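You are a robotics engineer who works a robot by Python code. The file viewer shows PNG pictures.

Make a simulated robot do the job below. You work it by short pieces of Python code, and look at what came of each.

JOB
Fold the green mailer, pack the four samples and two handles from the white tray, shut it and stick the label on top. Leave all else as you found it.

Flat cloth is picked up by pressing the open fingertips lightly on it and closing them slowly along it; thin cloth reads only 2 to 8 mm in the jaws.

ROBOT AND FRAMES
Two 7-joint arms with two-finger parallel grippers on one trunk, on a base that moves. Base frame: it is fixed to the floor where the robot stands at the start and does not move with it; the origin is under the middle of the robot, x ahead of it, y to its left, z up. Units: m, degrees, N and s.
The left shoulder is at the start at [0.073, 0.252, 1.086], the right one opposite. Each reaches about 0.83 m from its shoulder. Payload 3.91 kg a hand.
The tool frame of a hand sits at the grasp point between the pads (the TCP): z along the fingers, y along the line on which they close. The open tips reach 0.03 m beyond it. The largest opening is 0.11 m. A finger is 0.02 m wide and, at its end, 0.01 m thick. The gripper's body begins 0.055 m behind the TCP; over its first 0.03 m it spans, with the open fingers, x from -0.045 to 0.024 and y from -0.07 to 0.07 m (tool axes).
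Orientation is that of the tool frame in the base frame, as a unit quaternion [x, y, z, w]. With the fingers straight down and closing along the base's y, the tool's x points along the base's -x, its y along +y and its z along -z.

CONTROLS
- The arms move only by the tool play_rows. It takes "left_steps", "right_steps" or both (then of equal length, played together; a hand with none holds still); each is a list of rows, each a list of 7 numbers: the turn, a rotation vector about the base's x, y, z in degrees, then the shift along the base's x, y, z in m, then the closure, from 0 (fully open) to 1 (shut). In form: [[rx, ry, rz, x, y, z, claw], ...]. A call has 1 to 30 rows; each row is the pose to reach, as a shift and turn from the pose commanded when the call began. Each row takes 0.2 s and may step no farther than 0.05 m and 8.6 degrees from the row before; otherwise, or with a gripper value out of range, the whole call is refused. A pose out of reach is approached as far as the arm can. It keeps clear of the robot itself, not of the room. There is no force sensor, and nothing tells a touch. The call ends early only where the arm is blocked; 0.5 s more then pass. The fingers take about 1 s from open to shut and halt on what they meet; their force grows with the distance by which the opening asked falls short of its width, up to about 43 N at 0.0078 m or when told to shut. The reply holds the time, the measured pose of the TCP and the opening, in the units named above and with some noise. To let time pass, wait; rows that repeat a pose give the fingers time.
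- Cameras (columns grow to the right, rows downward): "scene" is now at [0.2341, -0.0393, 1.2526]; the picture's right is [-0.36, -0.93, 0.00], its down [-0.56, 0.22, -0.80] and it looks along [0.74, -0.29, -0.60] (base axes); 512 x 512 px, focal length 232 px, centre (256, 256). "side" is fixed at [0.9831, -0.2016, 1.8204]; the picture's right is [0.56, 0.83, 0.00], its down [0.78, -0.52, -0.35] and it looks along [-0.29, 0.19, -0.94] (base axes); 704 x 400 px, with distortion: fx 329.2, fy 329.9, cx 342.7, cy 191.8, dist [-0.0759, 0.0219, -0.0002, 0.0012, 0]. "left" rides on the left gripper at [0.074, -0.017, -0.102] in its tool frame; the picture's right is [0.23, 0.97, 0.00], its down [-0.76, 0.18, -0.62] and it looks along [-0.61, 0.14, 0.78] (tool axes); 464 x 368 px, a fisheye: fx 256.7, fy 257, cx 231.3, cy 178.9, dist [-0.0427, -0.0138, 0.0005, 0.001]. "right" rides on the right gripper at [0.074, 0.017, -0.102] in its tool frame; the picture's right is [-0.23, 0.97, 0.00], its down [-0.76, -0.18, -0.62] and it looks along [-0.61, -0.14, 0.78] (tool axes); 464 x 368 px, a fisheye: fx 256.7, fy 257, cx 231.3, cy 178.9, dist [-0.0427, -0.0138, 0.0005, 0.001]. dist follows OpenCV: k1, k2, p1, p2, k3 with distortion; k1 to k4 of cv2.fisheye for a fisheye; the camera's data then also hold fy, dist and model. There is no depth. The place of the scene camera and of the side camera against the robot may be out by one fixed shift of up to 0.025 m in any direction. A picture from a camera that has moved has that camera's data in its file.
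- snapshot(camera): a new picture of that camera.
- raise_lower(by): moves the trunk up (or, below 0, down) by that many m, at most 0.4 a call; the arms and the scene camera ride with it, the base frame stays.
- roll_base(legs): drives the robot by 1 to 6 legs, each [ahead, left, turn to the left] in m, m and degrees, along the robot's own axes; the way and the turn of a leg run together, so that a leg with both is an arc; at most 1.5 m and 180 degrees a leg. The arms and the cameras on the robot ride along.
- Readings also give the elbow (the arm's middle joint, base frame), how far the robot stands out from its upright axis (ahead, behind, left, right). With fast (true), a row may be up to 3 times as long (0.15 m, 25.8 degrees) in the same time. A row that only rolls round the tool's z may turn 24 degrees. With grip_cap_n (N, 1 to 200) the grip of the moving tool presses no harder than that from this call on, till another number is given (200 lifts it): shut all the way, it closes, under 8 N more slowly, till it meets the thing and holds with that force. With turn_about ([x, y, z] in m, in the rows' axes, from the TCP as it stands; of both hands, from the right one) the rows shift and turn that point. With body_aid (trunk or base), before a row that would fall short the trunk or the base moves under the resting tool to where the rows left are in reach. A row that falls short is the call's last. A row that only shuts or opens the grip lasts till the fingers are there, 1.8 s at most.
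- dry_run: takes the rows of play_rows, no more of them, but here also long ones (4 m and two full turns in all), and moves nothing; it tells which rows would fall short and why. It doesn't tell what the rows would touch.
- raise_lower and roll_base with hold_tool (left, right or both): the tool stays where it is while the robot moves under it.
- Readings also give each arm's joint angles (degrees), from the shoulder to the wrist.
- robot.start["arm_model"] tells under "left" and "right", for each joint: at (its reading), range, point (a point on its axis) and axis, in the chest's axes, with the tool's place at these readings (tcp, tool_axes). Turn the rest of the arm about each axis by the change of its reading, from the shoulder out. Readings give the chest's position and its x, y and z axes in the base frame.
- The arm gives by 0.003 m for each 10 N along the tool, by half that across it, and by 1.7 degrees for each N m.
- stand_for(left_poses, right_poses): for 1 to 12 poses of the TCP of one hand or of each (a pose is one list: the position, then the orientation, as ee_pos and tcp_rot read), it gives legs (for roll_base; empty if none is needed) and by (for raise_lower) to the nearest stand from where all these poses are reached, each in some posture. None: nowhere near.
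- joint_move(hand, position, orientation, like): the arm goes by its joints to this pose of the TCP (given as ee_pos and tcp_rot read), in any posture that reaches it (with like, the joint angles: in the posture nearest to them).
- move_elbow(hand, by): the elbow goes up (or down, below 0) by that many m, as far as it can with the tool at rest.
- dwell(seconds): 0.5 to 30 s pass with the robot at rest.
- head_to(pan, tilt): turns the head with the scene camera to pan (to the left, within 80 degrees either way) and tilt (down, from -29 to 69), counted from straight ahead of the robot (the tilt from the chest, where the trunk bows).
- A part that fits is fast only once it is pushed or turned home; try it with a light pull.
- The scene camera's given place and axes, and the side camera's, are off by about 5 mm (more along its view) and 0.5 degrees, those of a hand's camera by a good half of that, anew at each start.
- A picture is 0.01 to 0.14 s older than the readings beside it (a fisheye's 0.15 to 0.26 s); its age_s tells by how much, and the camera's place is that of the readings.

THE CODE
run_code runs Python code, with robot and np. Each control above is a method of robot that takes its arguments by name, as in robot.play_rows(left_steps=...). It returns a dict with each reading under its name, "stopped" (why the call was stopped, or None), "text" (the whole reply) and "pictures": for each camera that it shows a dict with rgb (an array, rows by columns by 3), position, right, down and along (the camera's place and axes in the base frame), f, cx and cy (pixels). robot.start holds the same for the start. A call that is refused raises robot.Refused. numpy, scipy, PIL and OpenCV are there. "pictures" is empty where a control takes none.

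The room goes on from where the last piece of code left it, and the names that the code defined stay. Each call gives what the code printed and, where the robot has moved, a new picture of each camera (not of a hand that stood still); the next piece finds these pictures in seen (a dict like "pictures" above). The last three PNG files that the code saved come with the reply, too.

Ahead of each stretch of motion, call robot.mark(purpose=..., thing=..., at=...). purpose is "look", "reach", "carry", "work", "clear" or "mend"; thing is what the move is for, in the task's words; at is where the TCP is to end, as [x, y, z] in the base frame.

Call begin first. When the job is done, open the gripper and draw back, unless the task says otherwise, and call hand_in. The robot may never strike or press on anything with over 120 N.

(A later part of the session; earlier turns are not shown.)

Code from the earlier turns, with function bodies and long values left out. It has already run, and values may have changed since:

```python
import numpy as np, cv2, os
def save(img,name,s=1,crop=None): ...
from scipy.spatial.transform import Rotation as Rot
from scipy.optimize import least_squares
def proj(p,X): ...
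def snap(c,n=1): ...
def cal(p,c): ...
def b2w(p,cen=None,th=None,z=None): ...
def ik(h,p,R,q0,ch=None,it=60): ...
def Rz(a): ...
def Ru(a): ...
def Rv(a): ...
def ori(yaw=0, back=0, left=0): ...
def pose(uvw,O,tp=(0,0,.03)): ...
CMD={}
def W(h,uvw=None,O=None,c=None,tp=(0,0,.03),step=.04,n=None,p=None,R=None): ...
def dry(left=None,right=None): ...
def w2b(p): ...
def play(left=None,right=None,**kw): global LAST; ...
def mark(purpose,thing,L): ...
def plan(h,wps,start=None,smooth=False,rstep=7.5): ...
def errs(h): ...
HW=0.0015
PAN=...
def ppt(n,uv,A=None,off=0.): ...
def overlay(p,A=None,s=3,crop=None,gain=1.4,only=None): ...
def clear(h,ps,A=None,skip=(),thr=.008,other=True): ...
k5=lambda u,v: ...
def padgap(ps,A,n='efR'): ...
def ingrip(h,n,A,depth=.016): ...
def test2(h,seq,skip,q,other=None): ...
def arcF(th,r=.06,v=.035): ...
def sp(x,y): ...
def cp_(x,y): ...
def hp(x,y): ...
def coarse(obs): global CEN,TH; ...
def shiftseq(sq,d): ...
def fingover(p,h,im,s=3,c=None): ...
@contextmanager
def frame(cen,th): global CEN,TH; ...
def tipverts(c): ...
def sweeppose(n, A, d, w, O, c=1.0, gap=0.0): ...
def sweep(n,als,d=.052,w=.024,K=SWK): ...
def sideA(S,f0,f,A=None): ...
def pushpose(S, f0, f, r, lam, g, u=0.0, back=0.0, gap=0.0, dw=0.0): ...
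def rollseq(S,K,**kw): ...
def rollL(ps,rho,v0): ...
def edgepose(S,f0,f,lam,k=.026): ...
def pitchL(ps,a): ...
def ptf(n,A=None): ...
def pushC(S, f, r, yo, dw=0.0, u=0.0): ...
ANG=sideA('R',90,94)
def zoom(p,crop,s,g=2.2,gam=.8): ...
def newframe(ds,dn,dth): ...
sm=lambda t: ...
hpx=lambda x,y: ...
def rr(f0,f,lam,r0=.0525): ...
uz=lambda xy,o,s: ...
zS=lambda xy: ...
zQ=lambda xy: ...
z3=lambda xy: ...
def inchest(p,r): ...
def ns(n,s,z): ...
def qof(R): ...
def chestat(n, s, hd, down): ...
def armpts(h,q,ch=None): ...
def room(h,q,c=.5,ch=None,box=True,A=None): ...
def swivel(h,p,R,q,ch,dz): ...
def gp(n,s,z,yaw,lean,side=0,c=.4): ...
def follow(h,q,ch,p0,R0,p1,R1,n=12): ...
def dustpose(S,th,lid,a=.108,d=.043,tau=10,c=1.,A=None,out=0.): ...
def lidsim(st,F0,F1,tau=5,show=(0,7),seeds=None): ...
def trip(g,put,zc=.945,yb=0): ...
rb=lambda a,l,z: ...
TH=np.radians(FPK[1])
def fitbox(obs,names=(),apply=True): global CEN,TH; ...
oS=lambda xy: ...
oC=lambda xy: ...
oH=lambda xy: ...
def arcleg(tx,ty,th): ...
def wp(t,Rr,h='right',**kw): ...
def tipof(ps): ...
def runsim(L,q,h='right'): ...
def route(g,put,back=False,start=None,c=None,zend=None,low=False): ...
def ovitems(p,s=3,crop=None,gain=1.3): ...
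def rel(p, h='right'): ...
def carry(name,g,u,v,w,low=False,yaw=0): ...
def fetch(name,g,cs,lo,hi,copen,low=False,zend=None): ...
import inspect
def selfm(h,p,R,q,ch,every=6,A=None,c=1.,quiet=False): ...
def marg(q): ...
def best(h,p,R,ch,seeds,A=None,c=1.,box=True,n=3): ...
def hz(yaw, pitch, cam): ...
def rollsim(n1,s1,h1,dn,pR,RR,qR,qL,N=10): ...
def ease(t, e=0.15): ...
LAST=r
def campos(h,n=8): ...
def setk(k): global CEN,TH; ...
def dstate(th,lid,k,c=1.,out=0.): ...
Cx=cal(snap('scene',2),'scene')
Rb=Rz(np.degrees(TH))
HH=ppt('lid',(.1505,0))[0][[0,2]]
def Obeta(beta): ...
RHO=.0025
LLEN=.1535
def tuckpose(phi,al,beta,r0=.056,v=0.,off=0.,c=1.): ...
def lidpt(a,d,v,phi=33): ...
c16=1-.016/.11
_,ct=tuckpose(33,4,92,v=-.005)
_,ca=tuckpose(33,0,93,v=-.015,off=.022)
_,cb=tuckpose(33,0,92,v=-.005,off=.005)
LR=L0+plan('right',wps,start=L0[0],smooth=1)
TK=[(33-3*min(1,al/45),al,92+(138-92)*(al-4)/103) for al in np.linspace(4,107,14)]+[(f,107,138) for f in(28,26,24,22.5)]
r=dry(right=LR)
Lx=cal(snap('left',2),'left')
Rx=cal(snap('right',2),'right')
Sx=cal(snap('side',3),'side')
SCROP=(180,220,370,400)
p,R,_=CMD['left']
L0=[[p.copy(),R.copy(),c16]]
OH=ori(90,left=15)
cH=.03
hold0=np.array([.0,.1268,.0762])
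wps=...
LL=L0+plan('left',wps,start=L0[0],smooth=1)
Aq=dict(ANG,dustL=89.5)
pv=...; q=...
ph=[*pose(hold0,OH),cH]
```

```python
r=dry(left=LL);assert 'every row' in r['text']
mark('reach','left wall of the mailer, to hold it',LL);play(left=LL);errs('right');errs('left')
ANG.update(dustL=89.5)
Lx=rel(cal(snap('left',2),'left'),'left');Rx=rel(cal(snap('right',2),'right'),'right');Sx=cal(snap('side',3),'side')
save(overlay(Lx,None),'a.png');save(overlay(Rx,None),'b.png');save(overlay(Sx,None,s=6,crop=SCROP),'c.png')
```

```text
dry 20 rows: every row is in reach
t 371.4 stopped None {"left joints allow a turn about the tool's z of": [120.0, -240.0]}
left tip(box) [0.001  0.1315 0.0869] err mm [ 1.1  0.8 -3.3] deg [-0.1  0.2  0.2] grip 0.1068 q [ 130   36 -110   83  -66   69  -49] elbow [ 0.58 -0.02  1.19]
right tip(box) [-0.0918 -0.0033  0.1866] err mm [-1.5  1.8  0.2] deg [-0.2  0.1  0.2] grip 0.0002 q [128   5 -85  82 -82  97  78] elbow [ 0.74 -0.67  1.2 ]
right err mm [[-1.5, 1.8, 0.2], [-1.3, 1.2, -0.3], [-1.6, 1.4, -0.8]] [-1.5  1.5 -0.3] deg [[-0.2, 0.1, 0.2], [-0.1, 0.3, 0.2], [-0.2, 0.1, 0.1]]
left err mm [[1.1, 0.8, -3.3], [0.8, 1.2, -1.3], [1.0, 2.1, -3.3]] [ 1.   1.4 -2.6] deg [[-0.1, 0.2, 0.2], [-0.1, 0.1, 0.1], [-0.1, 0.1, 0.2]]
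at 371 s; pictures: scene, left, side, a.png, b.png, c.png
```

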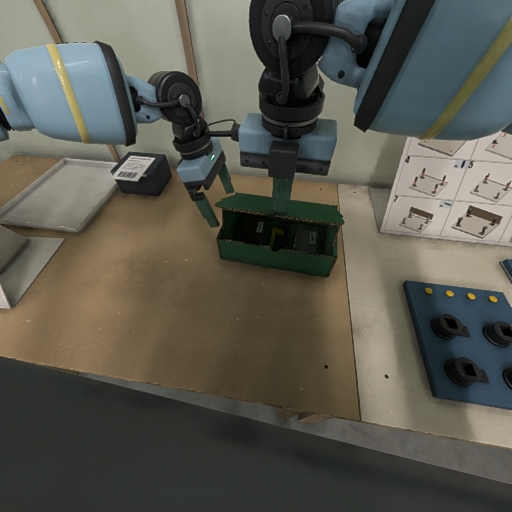

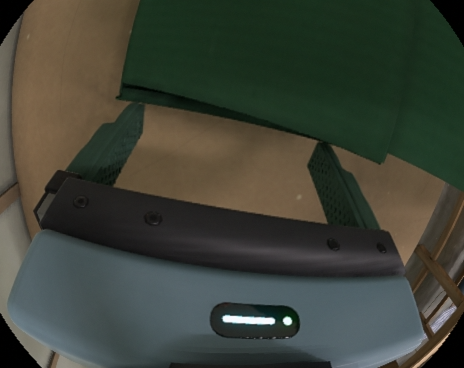

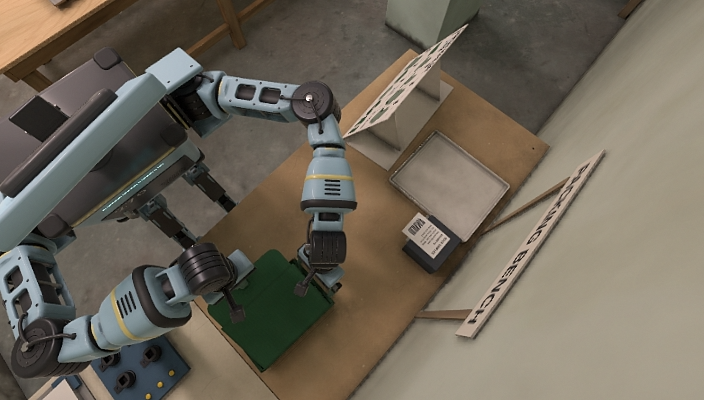

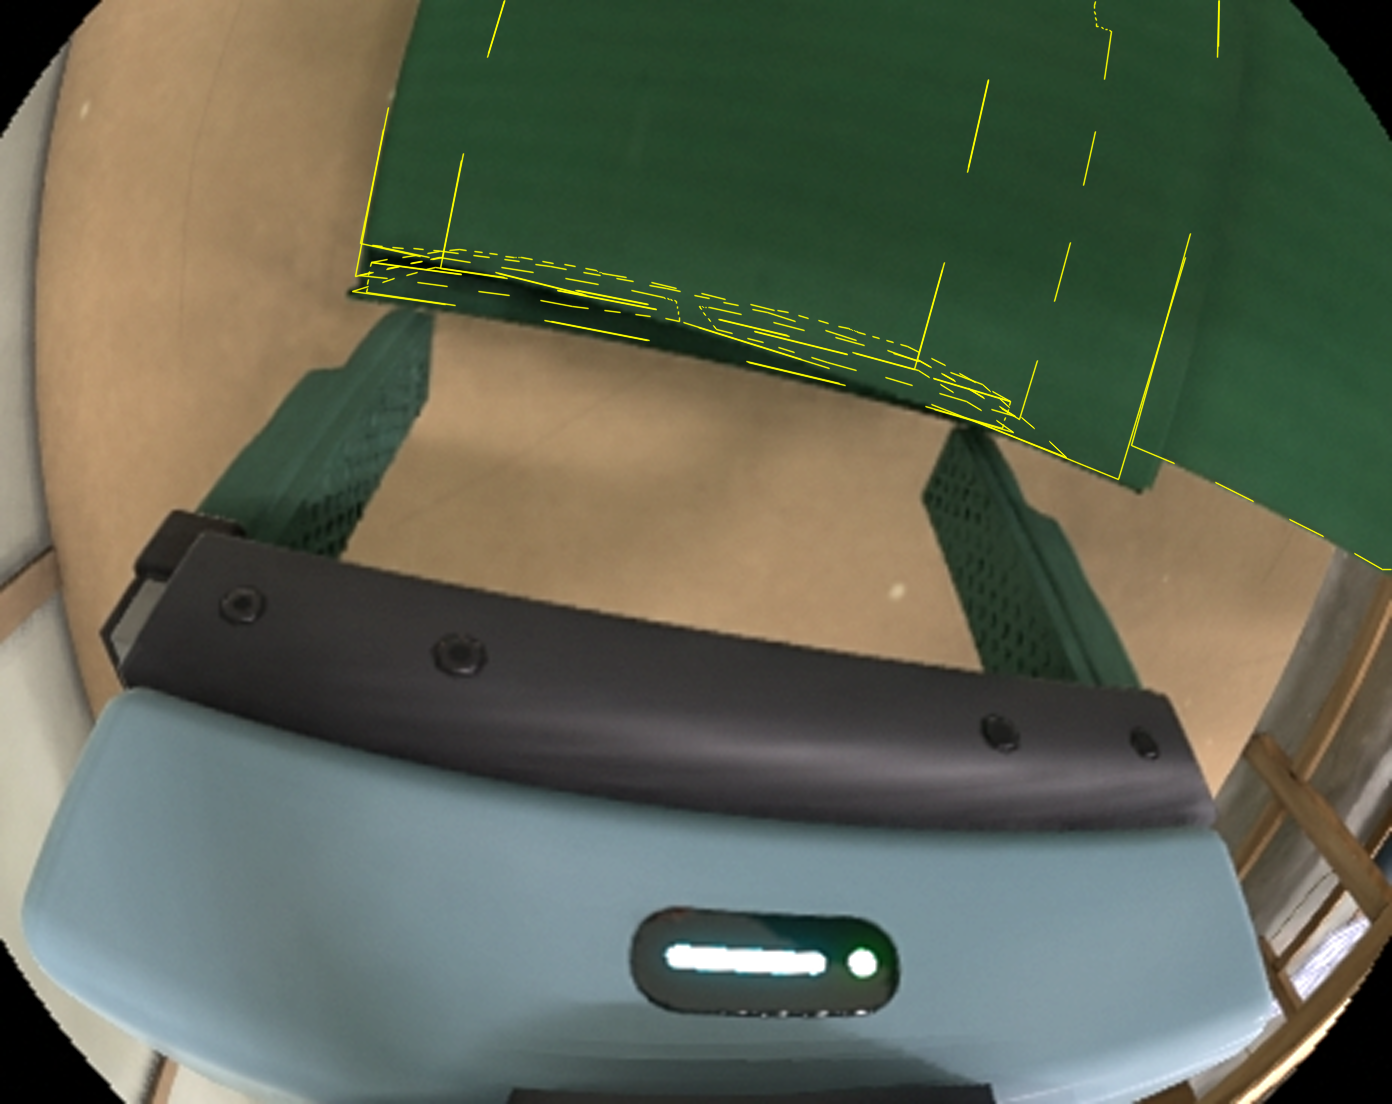

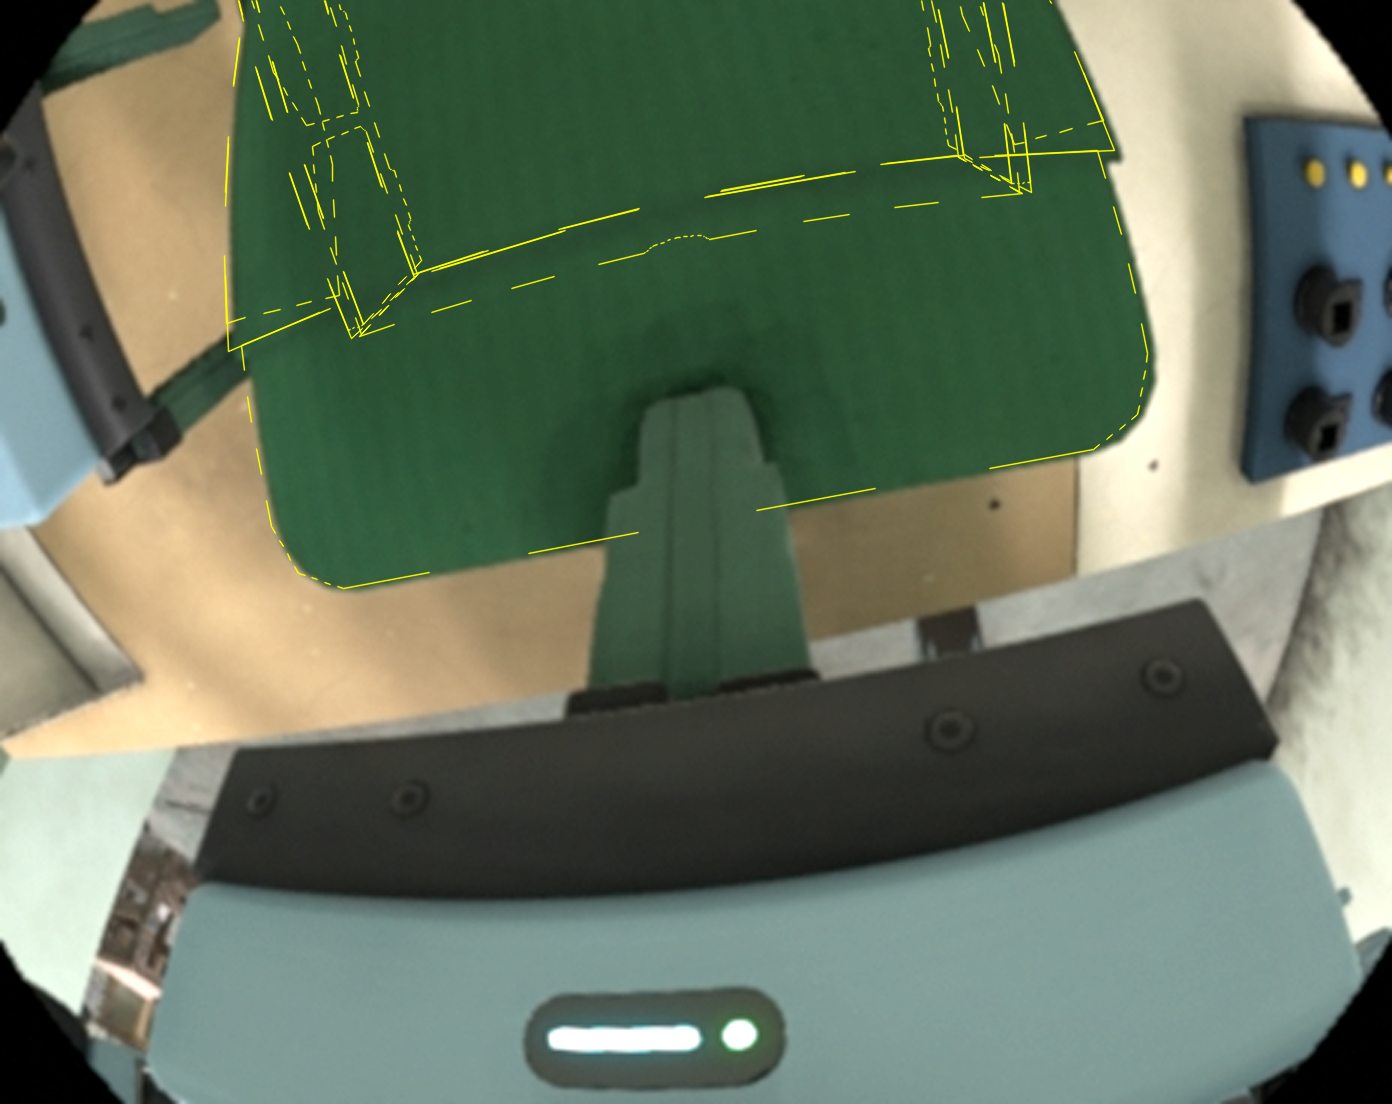

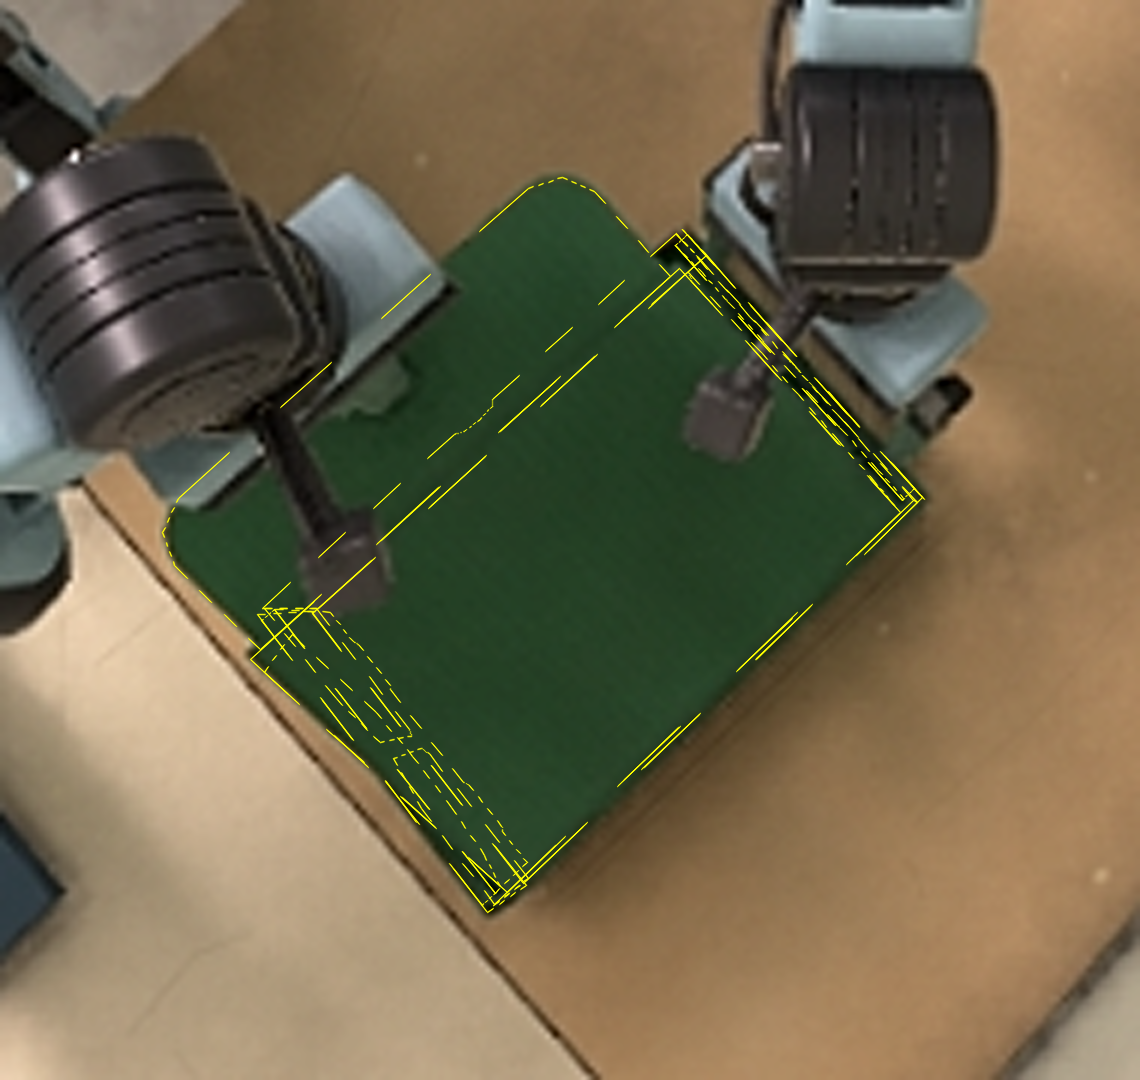

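```python
LLEN=.1553;LC=.1505+LLEN
PAN['lid']=('back',(.1505,0),(0,-1),[(.1505,.1115),(LC,.1115),(LC,-.1115),(.1505,-.1115)])
PAN['tuck']=('lid',(LC,0),(0,-1),[(LC,.1065),(.352,.1065),(.365,.101),(.371,.088),(.371,-.088),(.365,-.101),(.352,-.1065),(LC,-.1065)])
R0T=.0542
print(w2b(tipof(tuckpose(33,4,92,r0=R0T,v=-.005)[1])),w2b(tipof(CMD['right'])))
LL=plan('left',[W('left',(0,.1265,.079),OH,c=cH,n=1),W('left',(0,.1252,.0698),OH,c=cH,n=2)])
def tk(al): return (33-2.5*min(1,al/45),al,92+(138-92)*(al-4)/102)
TS=[tuckpose(*tk(al),r0=R0T,v=-.005) for al in(8,15,23,31,39,47,55)]
LR=[list(CMD['right'])]*3+[t[1] for t in TS]
mark('work','tuck flap of the mailer',LR);play(LL+[LL[-1]]*7,LR);errs('left');errs('right')
ANG.update(TS[-1][0])
def three(A=None,h='right'):
    global Lx,Rx,Sx,Cx
    Lx=cal(snap('left',2),'left');Rx=cal(snap('right',2),'right');Sx=cal(snap('side',3),'side');Cx=cal(snap('scene',3),'scene')
    save(overlay(Rx if h=='right' else Lx,A),'a.png');save(overlay(Sx,A,s=6,crop=SCROP),'b.png');save(overlay(Cx,A,s=7,crop=(190,160,370,300)),'c.png')
three()
```

```text
[-0.0902 -0.005   0.1865] [-0.0902 -0.005   0.1864]
t 373.8 stopped None {"left joints allow a turn about the tool's z of": [120.0, -230.0], "right joints allow a turn about the tool's z of": [80.0, -270.0]}
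left tip(box) [0.0008 0.1266 0.0743] err mm [0.8 1.7 4.4] deg [-0.5  0.1  0.2] grip 0.1063 q [ 129   35 -111   83  -66   67  -49] elbow [ 0.58 -0.02  1.19]
right tip(box) [-0.099  -0.0059  0.1343] err mm [-1.6 -0.8 -0.4] deg [-0.1 -0.2 -0.1] grip 0.0002 q [ 129    8  -96  105 -104   87   99] elbow [ 0.74 -0.69  1.2 ]
left err mm [[0.8, 1.7, 4.4], [0.2, 0.5, 5.1], [1.5, 2.5, 3.6]] [0.8 1.6 4.4] deg [[-0.5, 0.1, 0.2], [-0.4, 0.1, 0.2], [-0.5, -0.1, 0.2]]
right err mm [[-1.6, -0.8, -0.4], [-2.6, -0.1, -0.5], [-2.2, 0.7, -1.2]] [-2.1 -0.1 -0.7] deg [[-0.1, -0.2, -0.1], [0.0, -0.2, 0.2], [-0.1, -0.4, 0.1]]
at 374 s; pictures: scene, right, left, side, a.png, b.png, c.png
```

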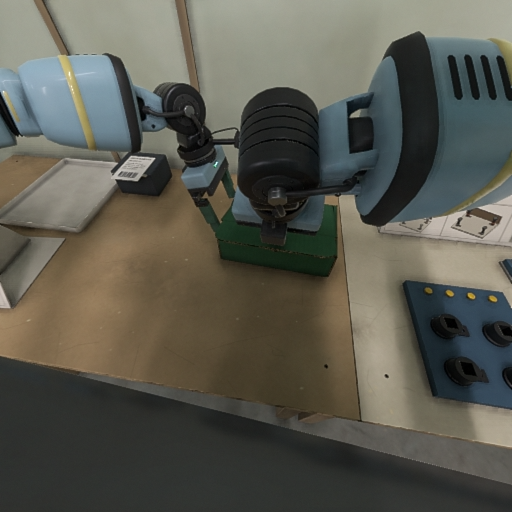

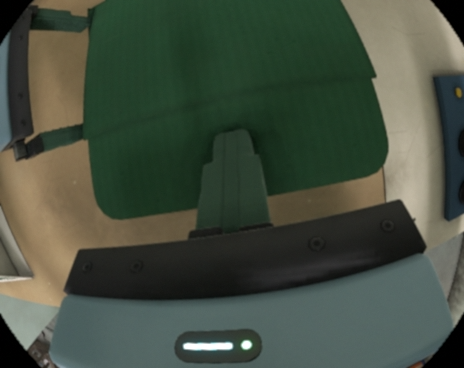

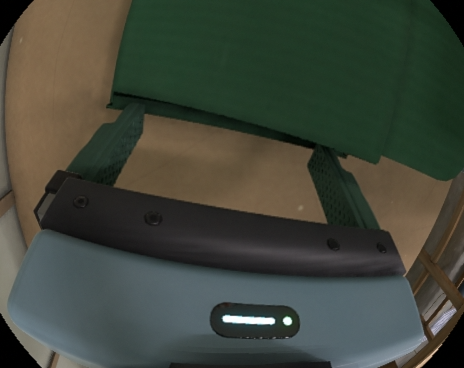

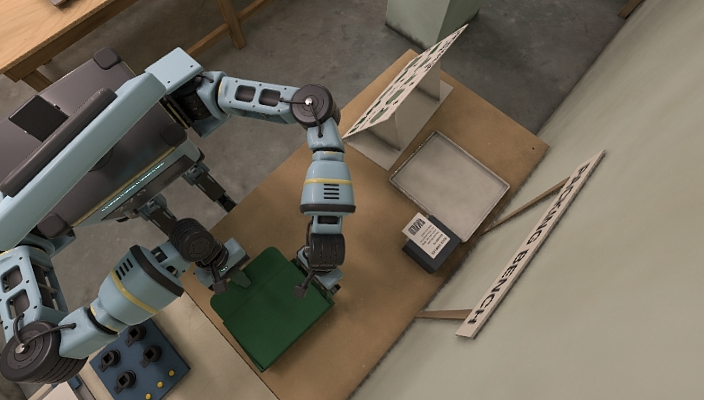

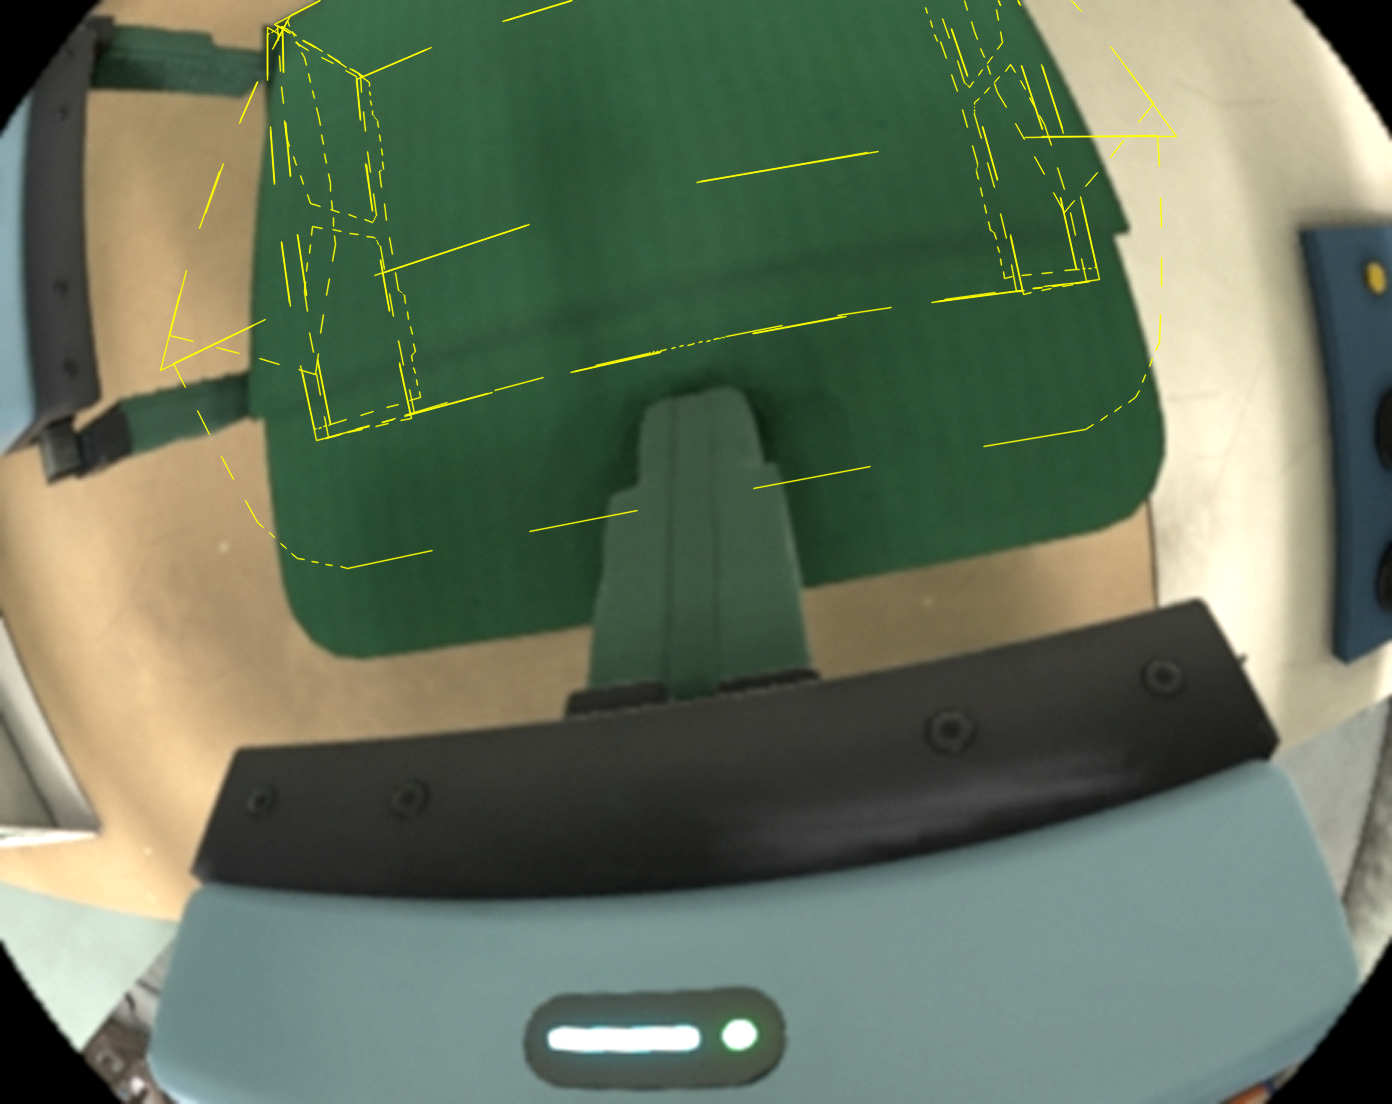

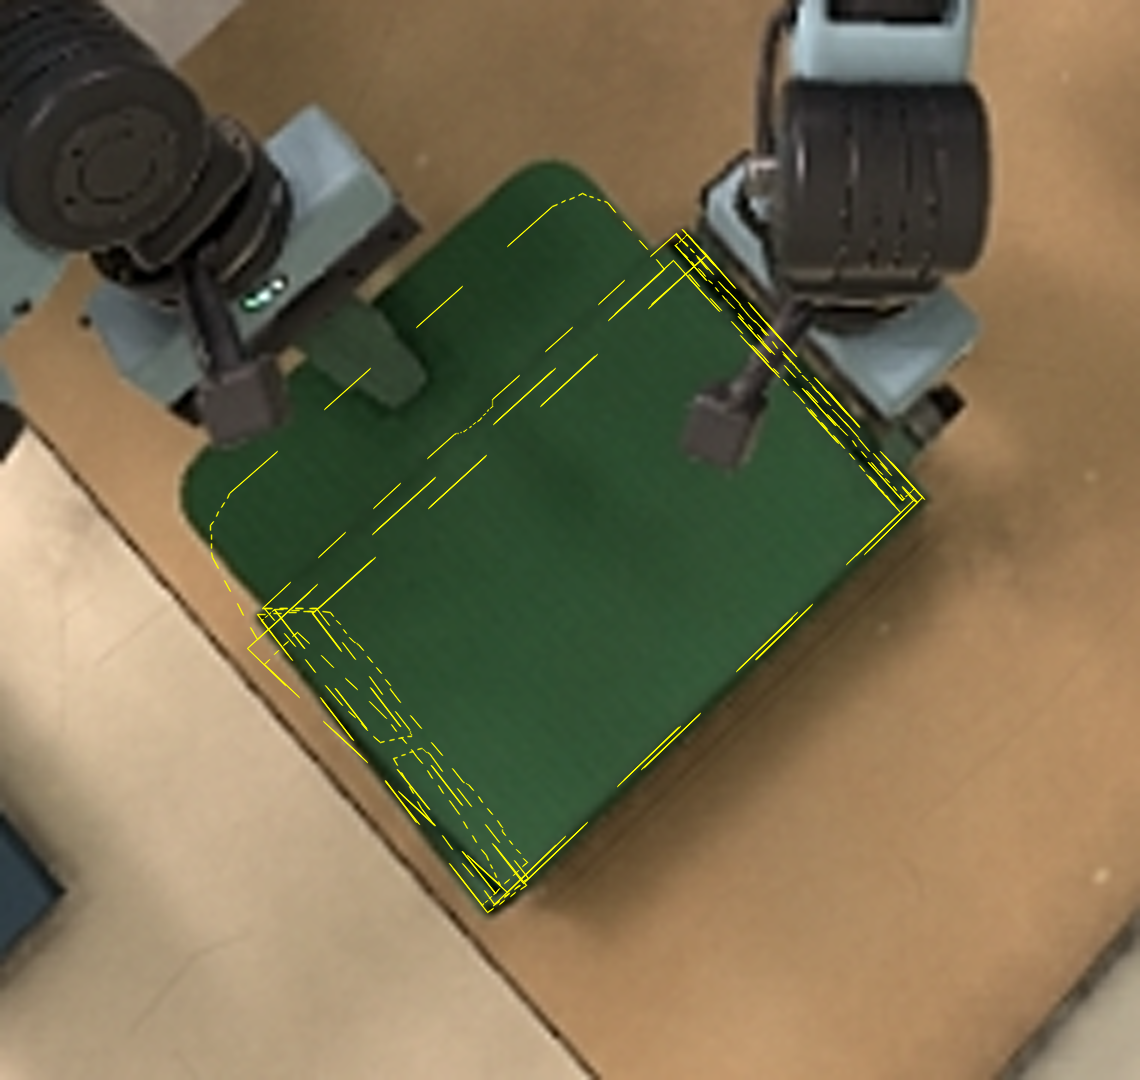

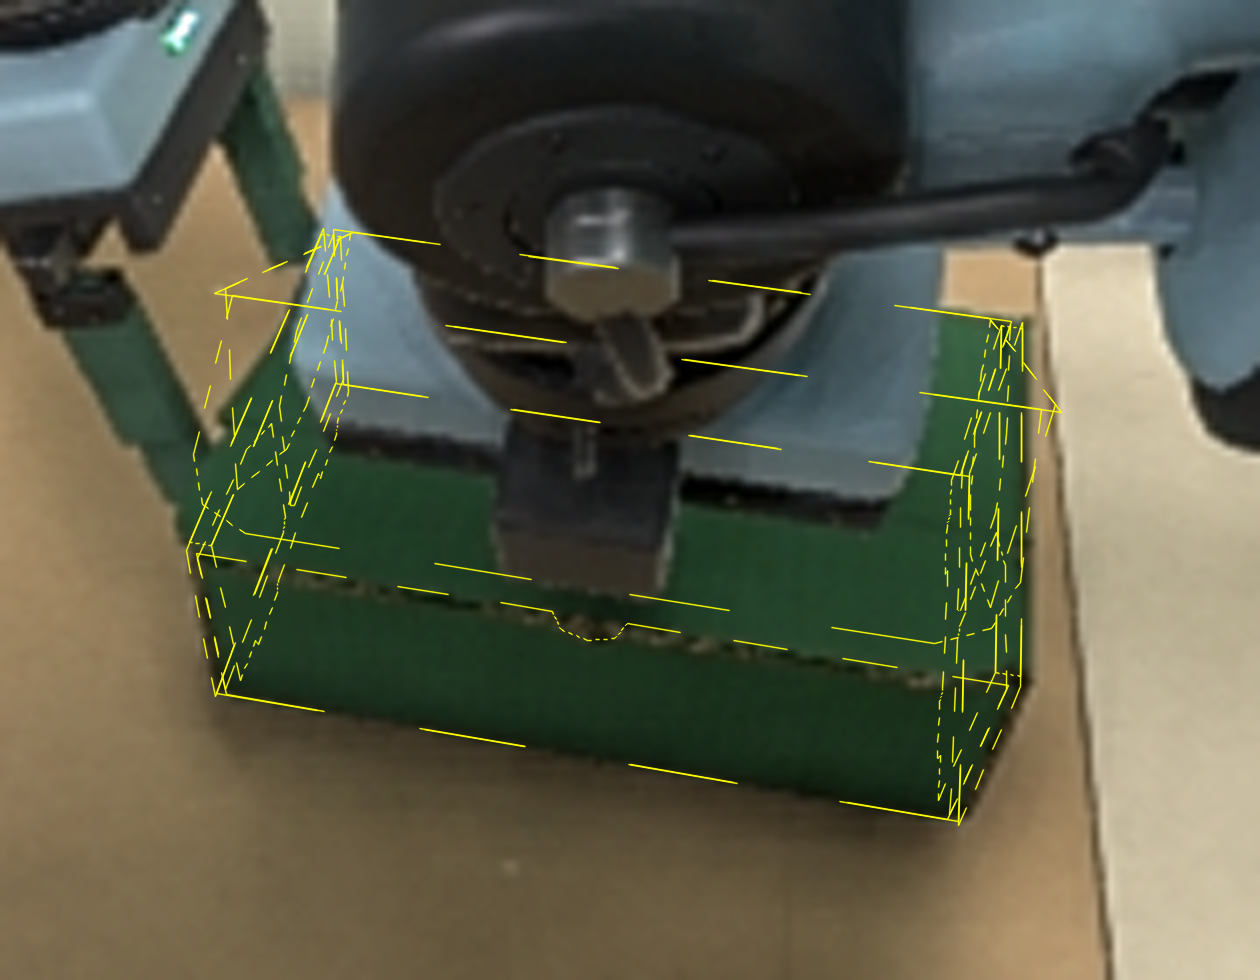

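```python
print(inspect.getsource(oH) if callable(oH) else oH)
Rr_=rel(Rx,'right')
H3=lambda xy:(np.array(xy,float)+.5)/3-.5
def fitlt(p,obs,edge,x0=(70,15),apply=True):
    # obs: (panel, flat uv, pixel); edge: pixels on the tuck's free edge
    def f(x):
        A=dict(ANG,lid=x[0],tuck=x[1]);d=np.array([x[2],x[3],0])
        r=[proj(p,b2w(ppt(n,uv,A,off=-.00125)+d))[0]-px for n,uv,px in obs]
        E=proj(p,b2w(ppt('tuck',[(.371,v) for v in np.linspace(-.1,.1,200)],A,off=-.00125)+d))
        for px in edge:
            i=min(np.argmin(np.linalg.norm(E-px,axis=1)),198);t=E[i+1]-E[i];t/=np.linalg.norm(t);r.append([(px-E[i])@[-t[1],t[0]]])
        return np.r_[np.concatenate(r),x[2]/.0015,x[3]/.003]
    s=least_squares(f,[*x0,0,0],x_scale=[1,1,.001,.001]);print('lid %.1f (phi %.1f) tuck %.1f'%(s.x[0],180-ANG['back']-s.x[0],s.x[1]),(s.x[2:]*1e3).round(1),s.fun.round(1))
    if apply: ANG.update(lid=s.x[0],tuck=s.x[1])
    return s.x
x=fitlt(Rx,[('lid',(LC,.113),H3((249,419))),('lid',(LC,-.113),H3((1130,231)))],[H3(p) for p in[(370,657),(580,627),(815,586),(1090,533)]])
save(overlay(Rx,None),'a.png');save(overlay(Lx,None),'b.png');save(overlay(Sx,None,s=6,crop=SCROP),'c.png')
for sgn in(1,-1):
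    X=w2b(CMD['right'][0]+CMD['right'][1]@[sgn*.01,0,.03]);R,t=ptf('tuck');print(sgn,X.round(4),(R.T@(X-t)-[LC,0,HW]).round(4))
```

```text
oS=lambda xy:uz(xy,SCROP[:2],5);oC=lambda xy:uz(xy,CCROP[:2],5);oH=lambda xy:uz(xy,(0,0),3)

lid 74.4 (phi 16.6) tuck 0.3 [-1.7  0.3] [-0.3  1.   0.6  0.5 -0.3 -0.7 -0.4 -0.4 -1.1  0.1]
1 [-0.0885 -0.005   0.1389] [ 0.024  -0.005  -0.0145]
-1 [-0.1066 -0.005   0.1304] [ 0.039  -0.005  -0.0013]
at 374 s; pictures: a.png, b.png, c.png
```

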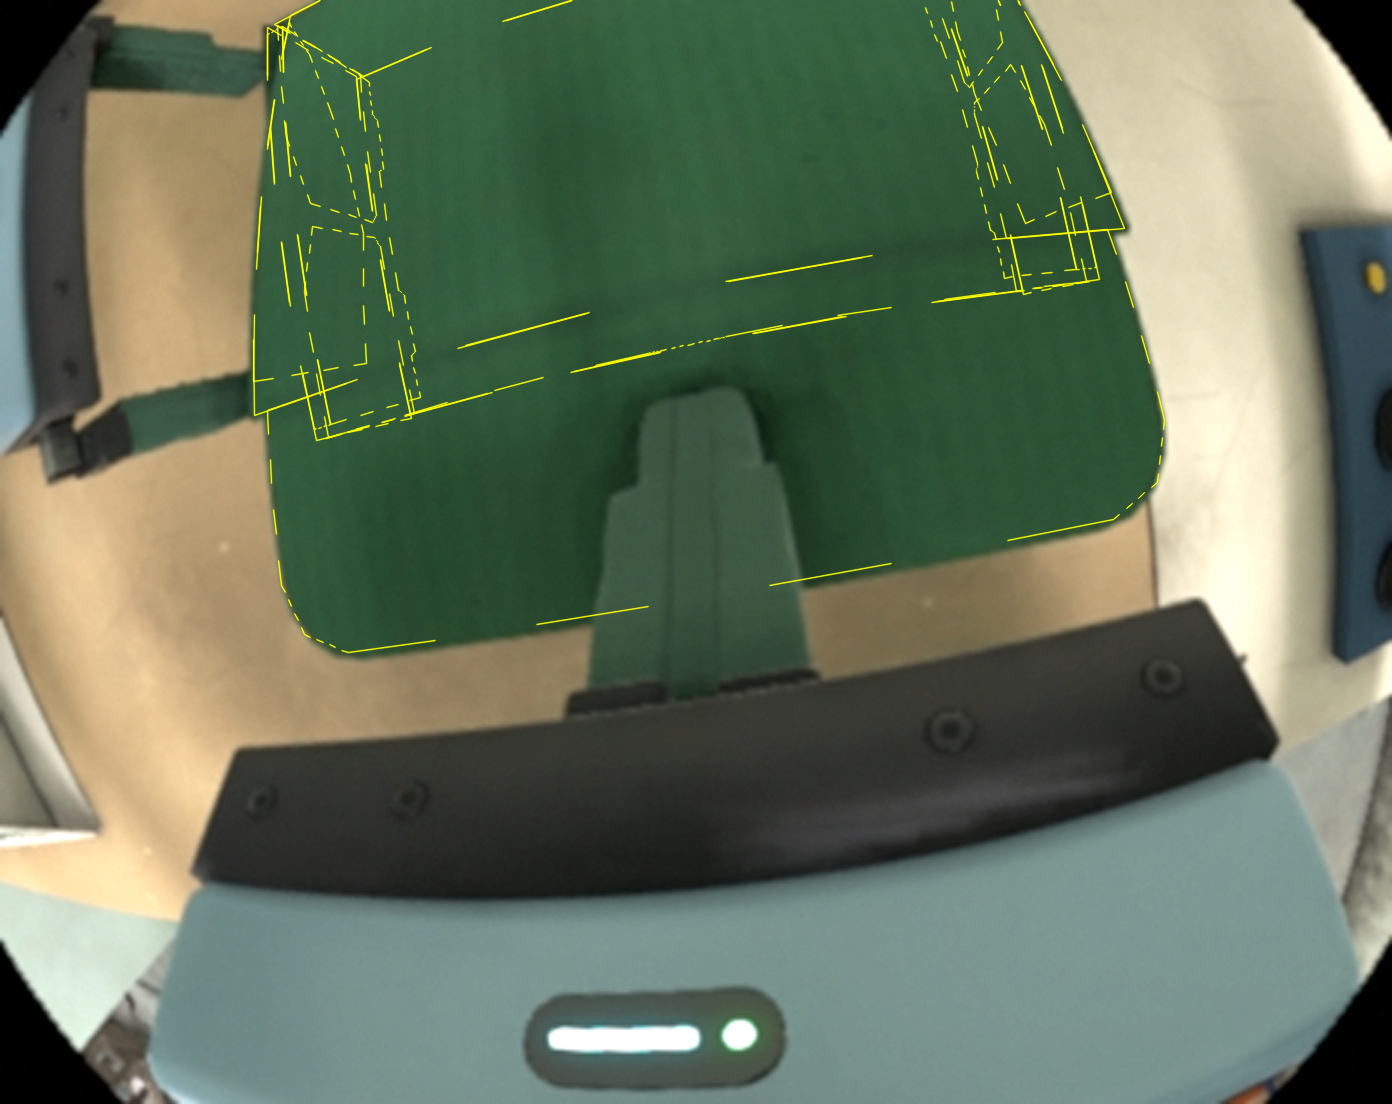

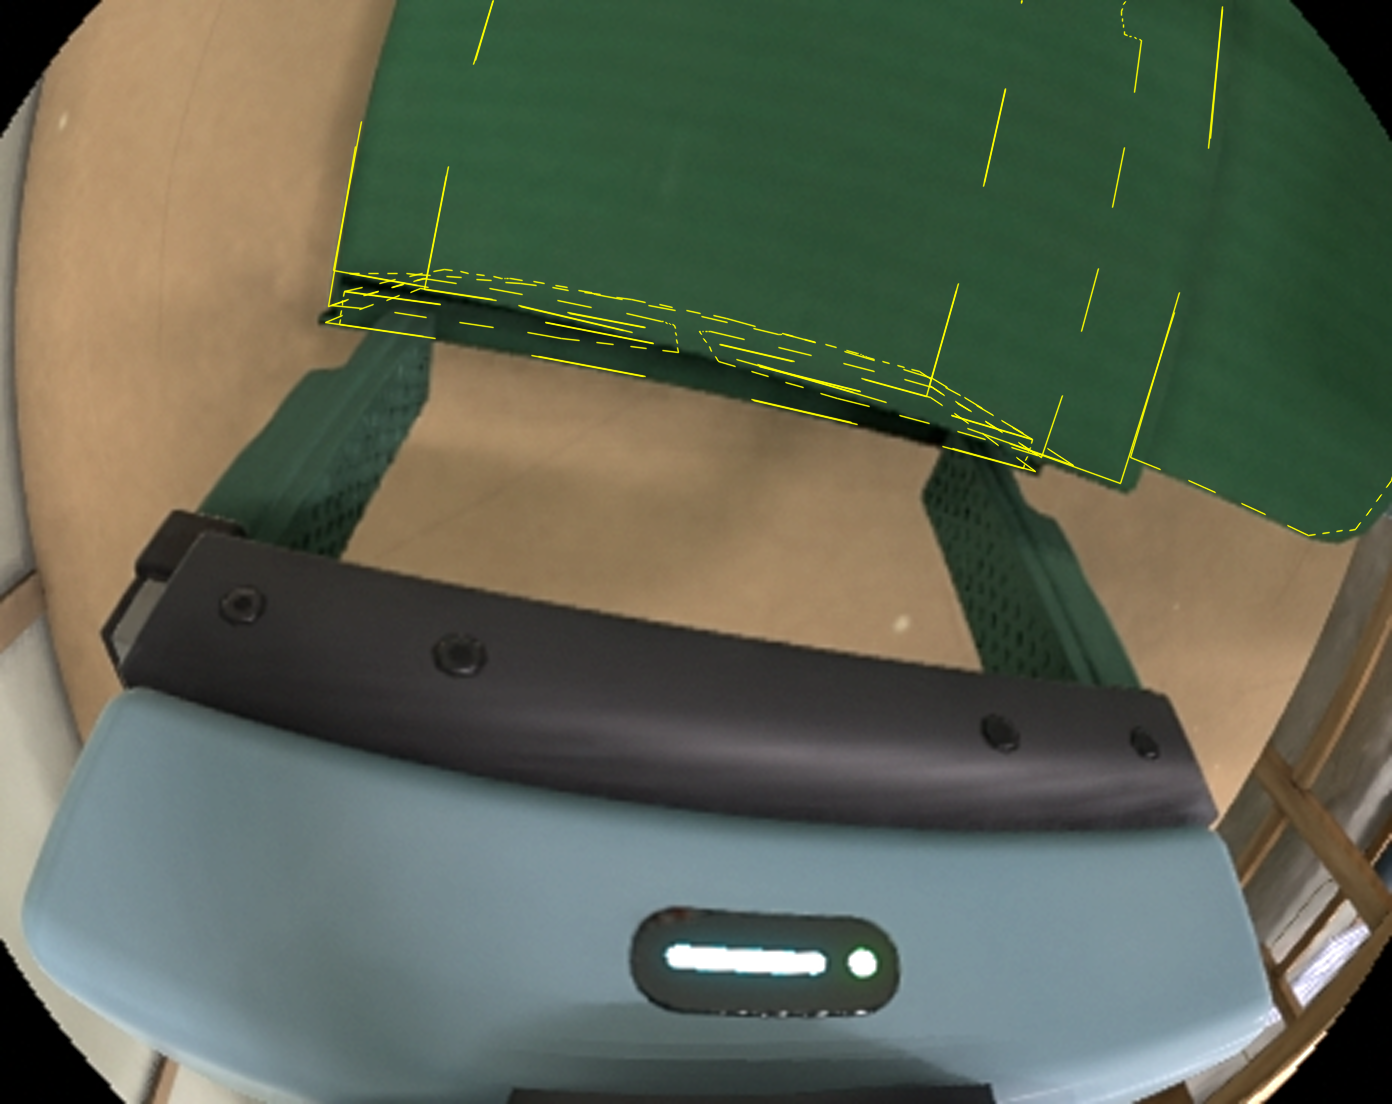

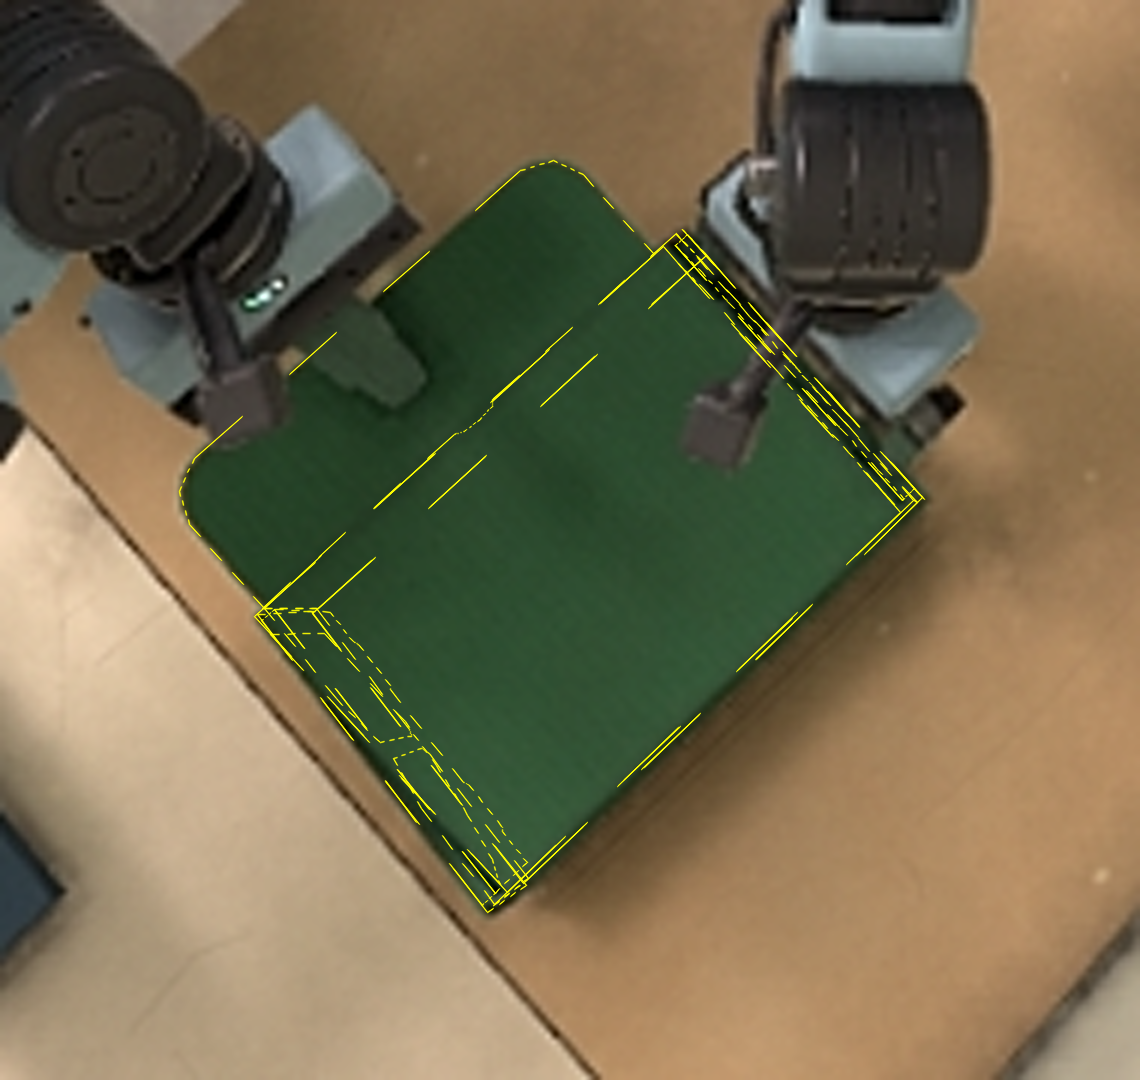

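```python
def gtuck(phi,al,beta,r,v=-.005,off=0.):
    # lower corner of the fingertip on the tuck's face at distance r from the crease
    gam=np.radians(beta-(90-phi+al));return tuckpose(phi,al,beta,r0=r-RHO*gam,v=v,off=off)
a=gtuck(18,1,124,.046,off=.001)[1];A,b=gtuck(20.5,1,143,.058)
LR=plan('right',[W('right',p=a[0],R=a[1],n=2),W('right',p=b[0],R=b[1],n=3)],smooth=1)
q=np.array(LAST['right_joint angles'])
for x in LR:
    q,e=ik('right',x[0],x[1],q);print(w2b(tipof(x)).round(4),q.round(0),'%.3f'%e,clear('right',x,A,thr=.01))
r=dry(right=LR);assert 'every row' in r['text']
mark('mend','tuck flap of the mailer',LR);play(right=LR);errs('right');errs('left')
three(A)
```

```text
[-0.1005 -0.005   0.1383] [ 130.    8.  -96.  108. -108.   87.  102.] 0.000 {'tip+1/tuck': -6, 'fing+1/tuck': 9, 'tip-1/tuck': -5, 'fing-1/tuck': 9}
[-0.1036 -0.005   0.142 ] [ 132.    7.  -98.  111. -111.   88.  106.] 0.000 {'tip+1/tuck': -6, 'fing+1/tuck': 10, 'tip-1/tuck': -5, 'fing-1/tuck': 10}
[-0.1064 -0.005   0.1464] [ 133.    6. -100.  115. -117.   90.  111.] 0.000 {'tip+1/tuck': -4, 'tip-1/tuck': -4}
[-0.1096 -0.005   0.1509] [ 134.    4. -102.  118. -122.   92.  116.] 0.000 {'tip+1/tuck': -2, 'tip-1/tuck': -2}
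[-0.1131 -0.005   0.1558] [ 135.    2. -104.  121. -127.   96.  121.] 0.000 {'tip+1/tuck': 0, 'tip-1/tuck': 0}
dry 5 rows: every row is in reach
t 375.9 stopped None {"right joints allow a turn about the tool's z of": [70.0, -140.0]}
left tip(box) [0.0008 0.1266 0.0743] err mm [0.8 1.7 4.4] deg [-0.5  0.1  0.2] grip 0.1063 q [ 129   35 -111   83  -66   67  -49] elbow [ 0.58 -0.02  1.19]
right tip(box) [-0.115  -0.004   0.1542] err mm [-1.9  1.  -1.6] deg [-0.  -0.1 -0. ] grip 0.0002 q [ 134    2 -104  121 -128   97  121] elbow [ 0.73 -0.66  1.23]
right err mm [[-1.9, 1.0, -1.6], [-1.6, 0.9, -1.5], [-1.3, 1.3, -2.7]] [-1.6  1.1 -1.9] deg [[-0.0, -0.1, -0.0], [0.0, -0.1, 0.1], [0.1, -0.1, -0.0]]
left err mm [[0.8, 1.7, 4.4], [0.2, 0.6, 5.1], [1.0, 2.2, 3.4]] [0.7 1.5 4.3] deg [[-0.5, 0.1, 0.2], [-0.4, 0.1, 0.1], [-0.5, -0.0, 0.1]]
at 376 s; pictures: scene, right, side, a.png, b.png, c.png
```

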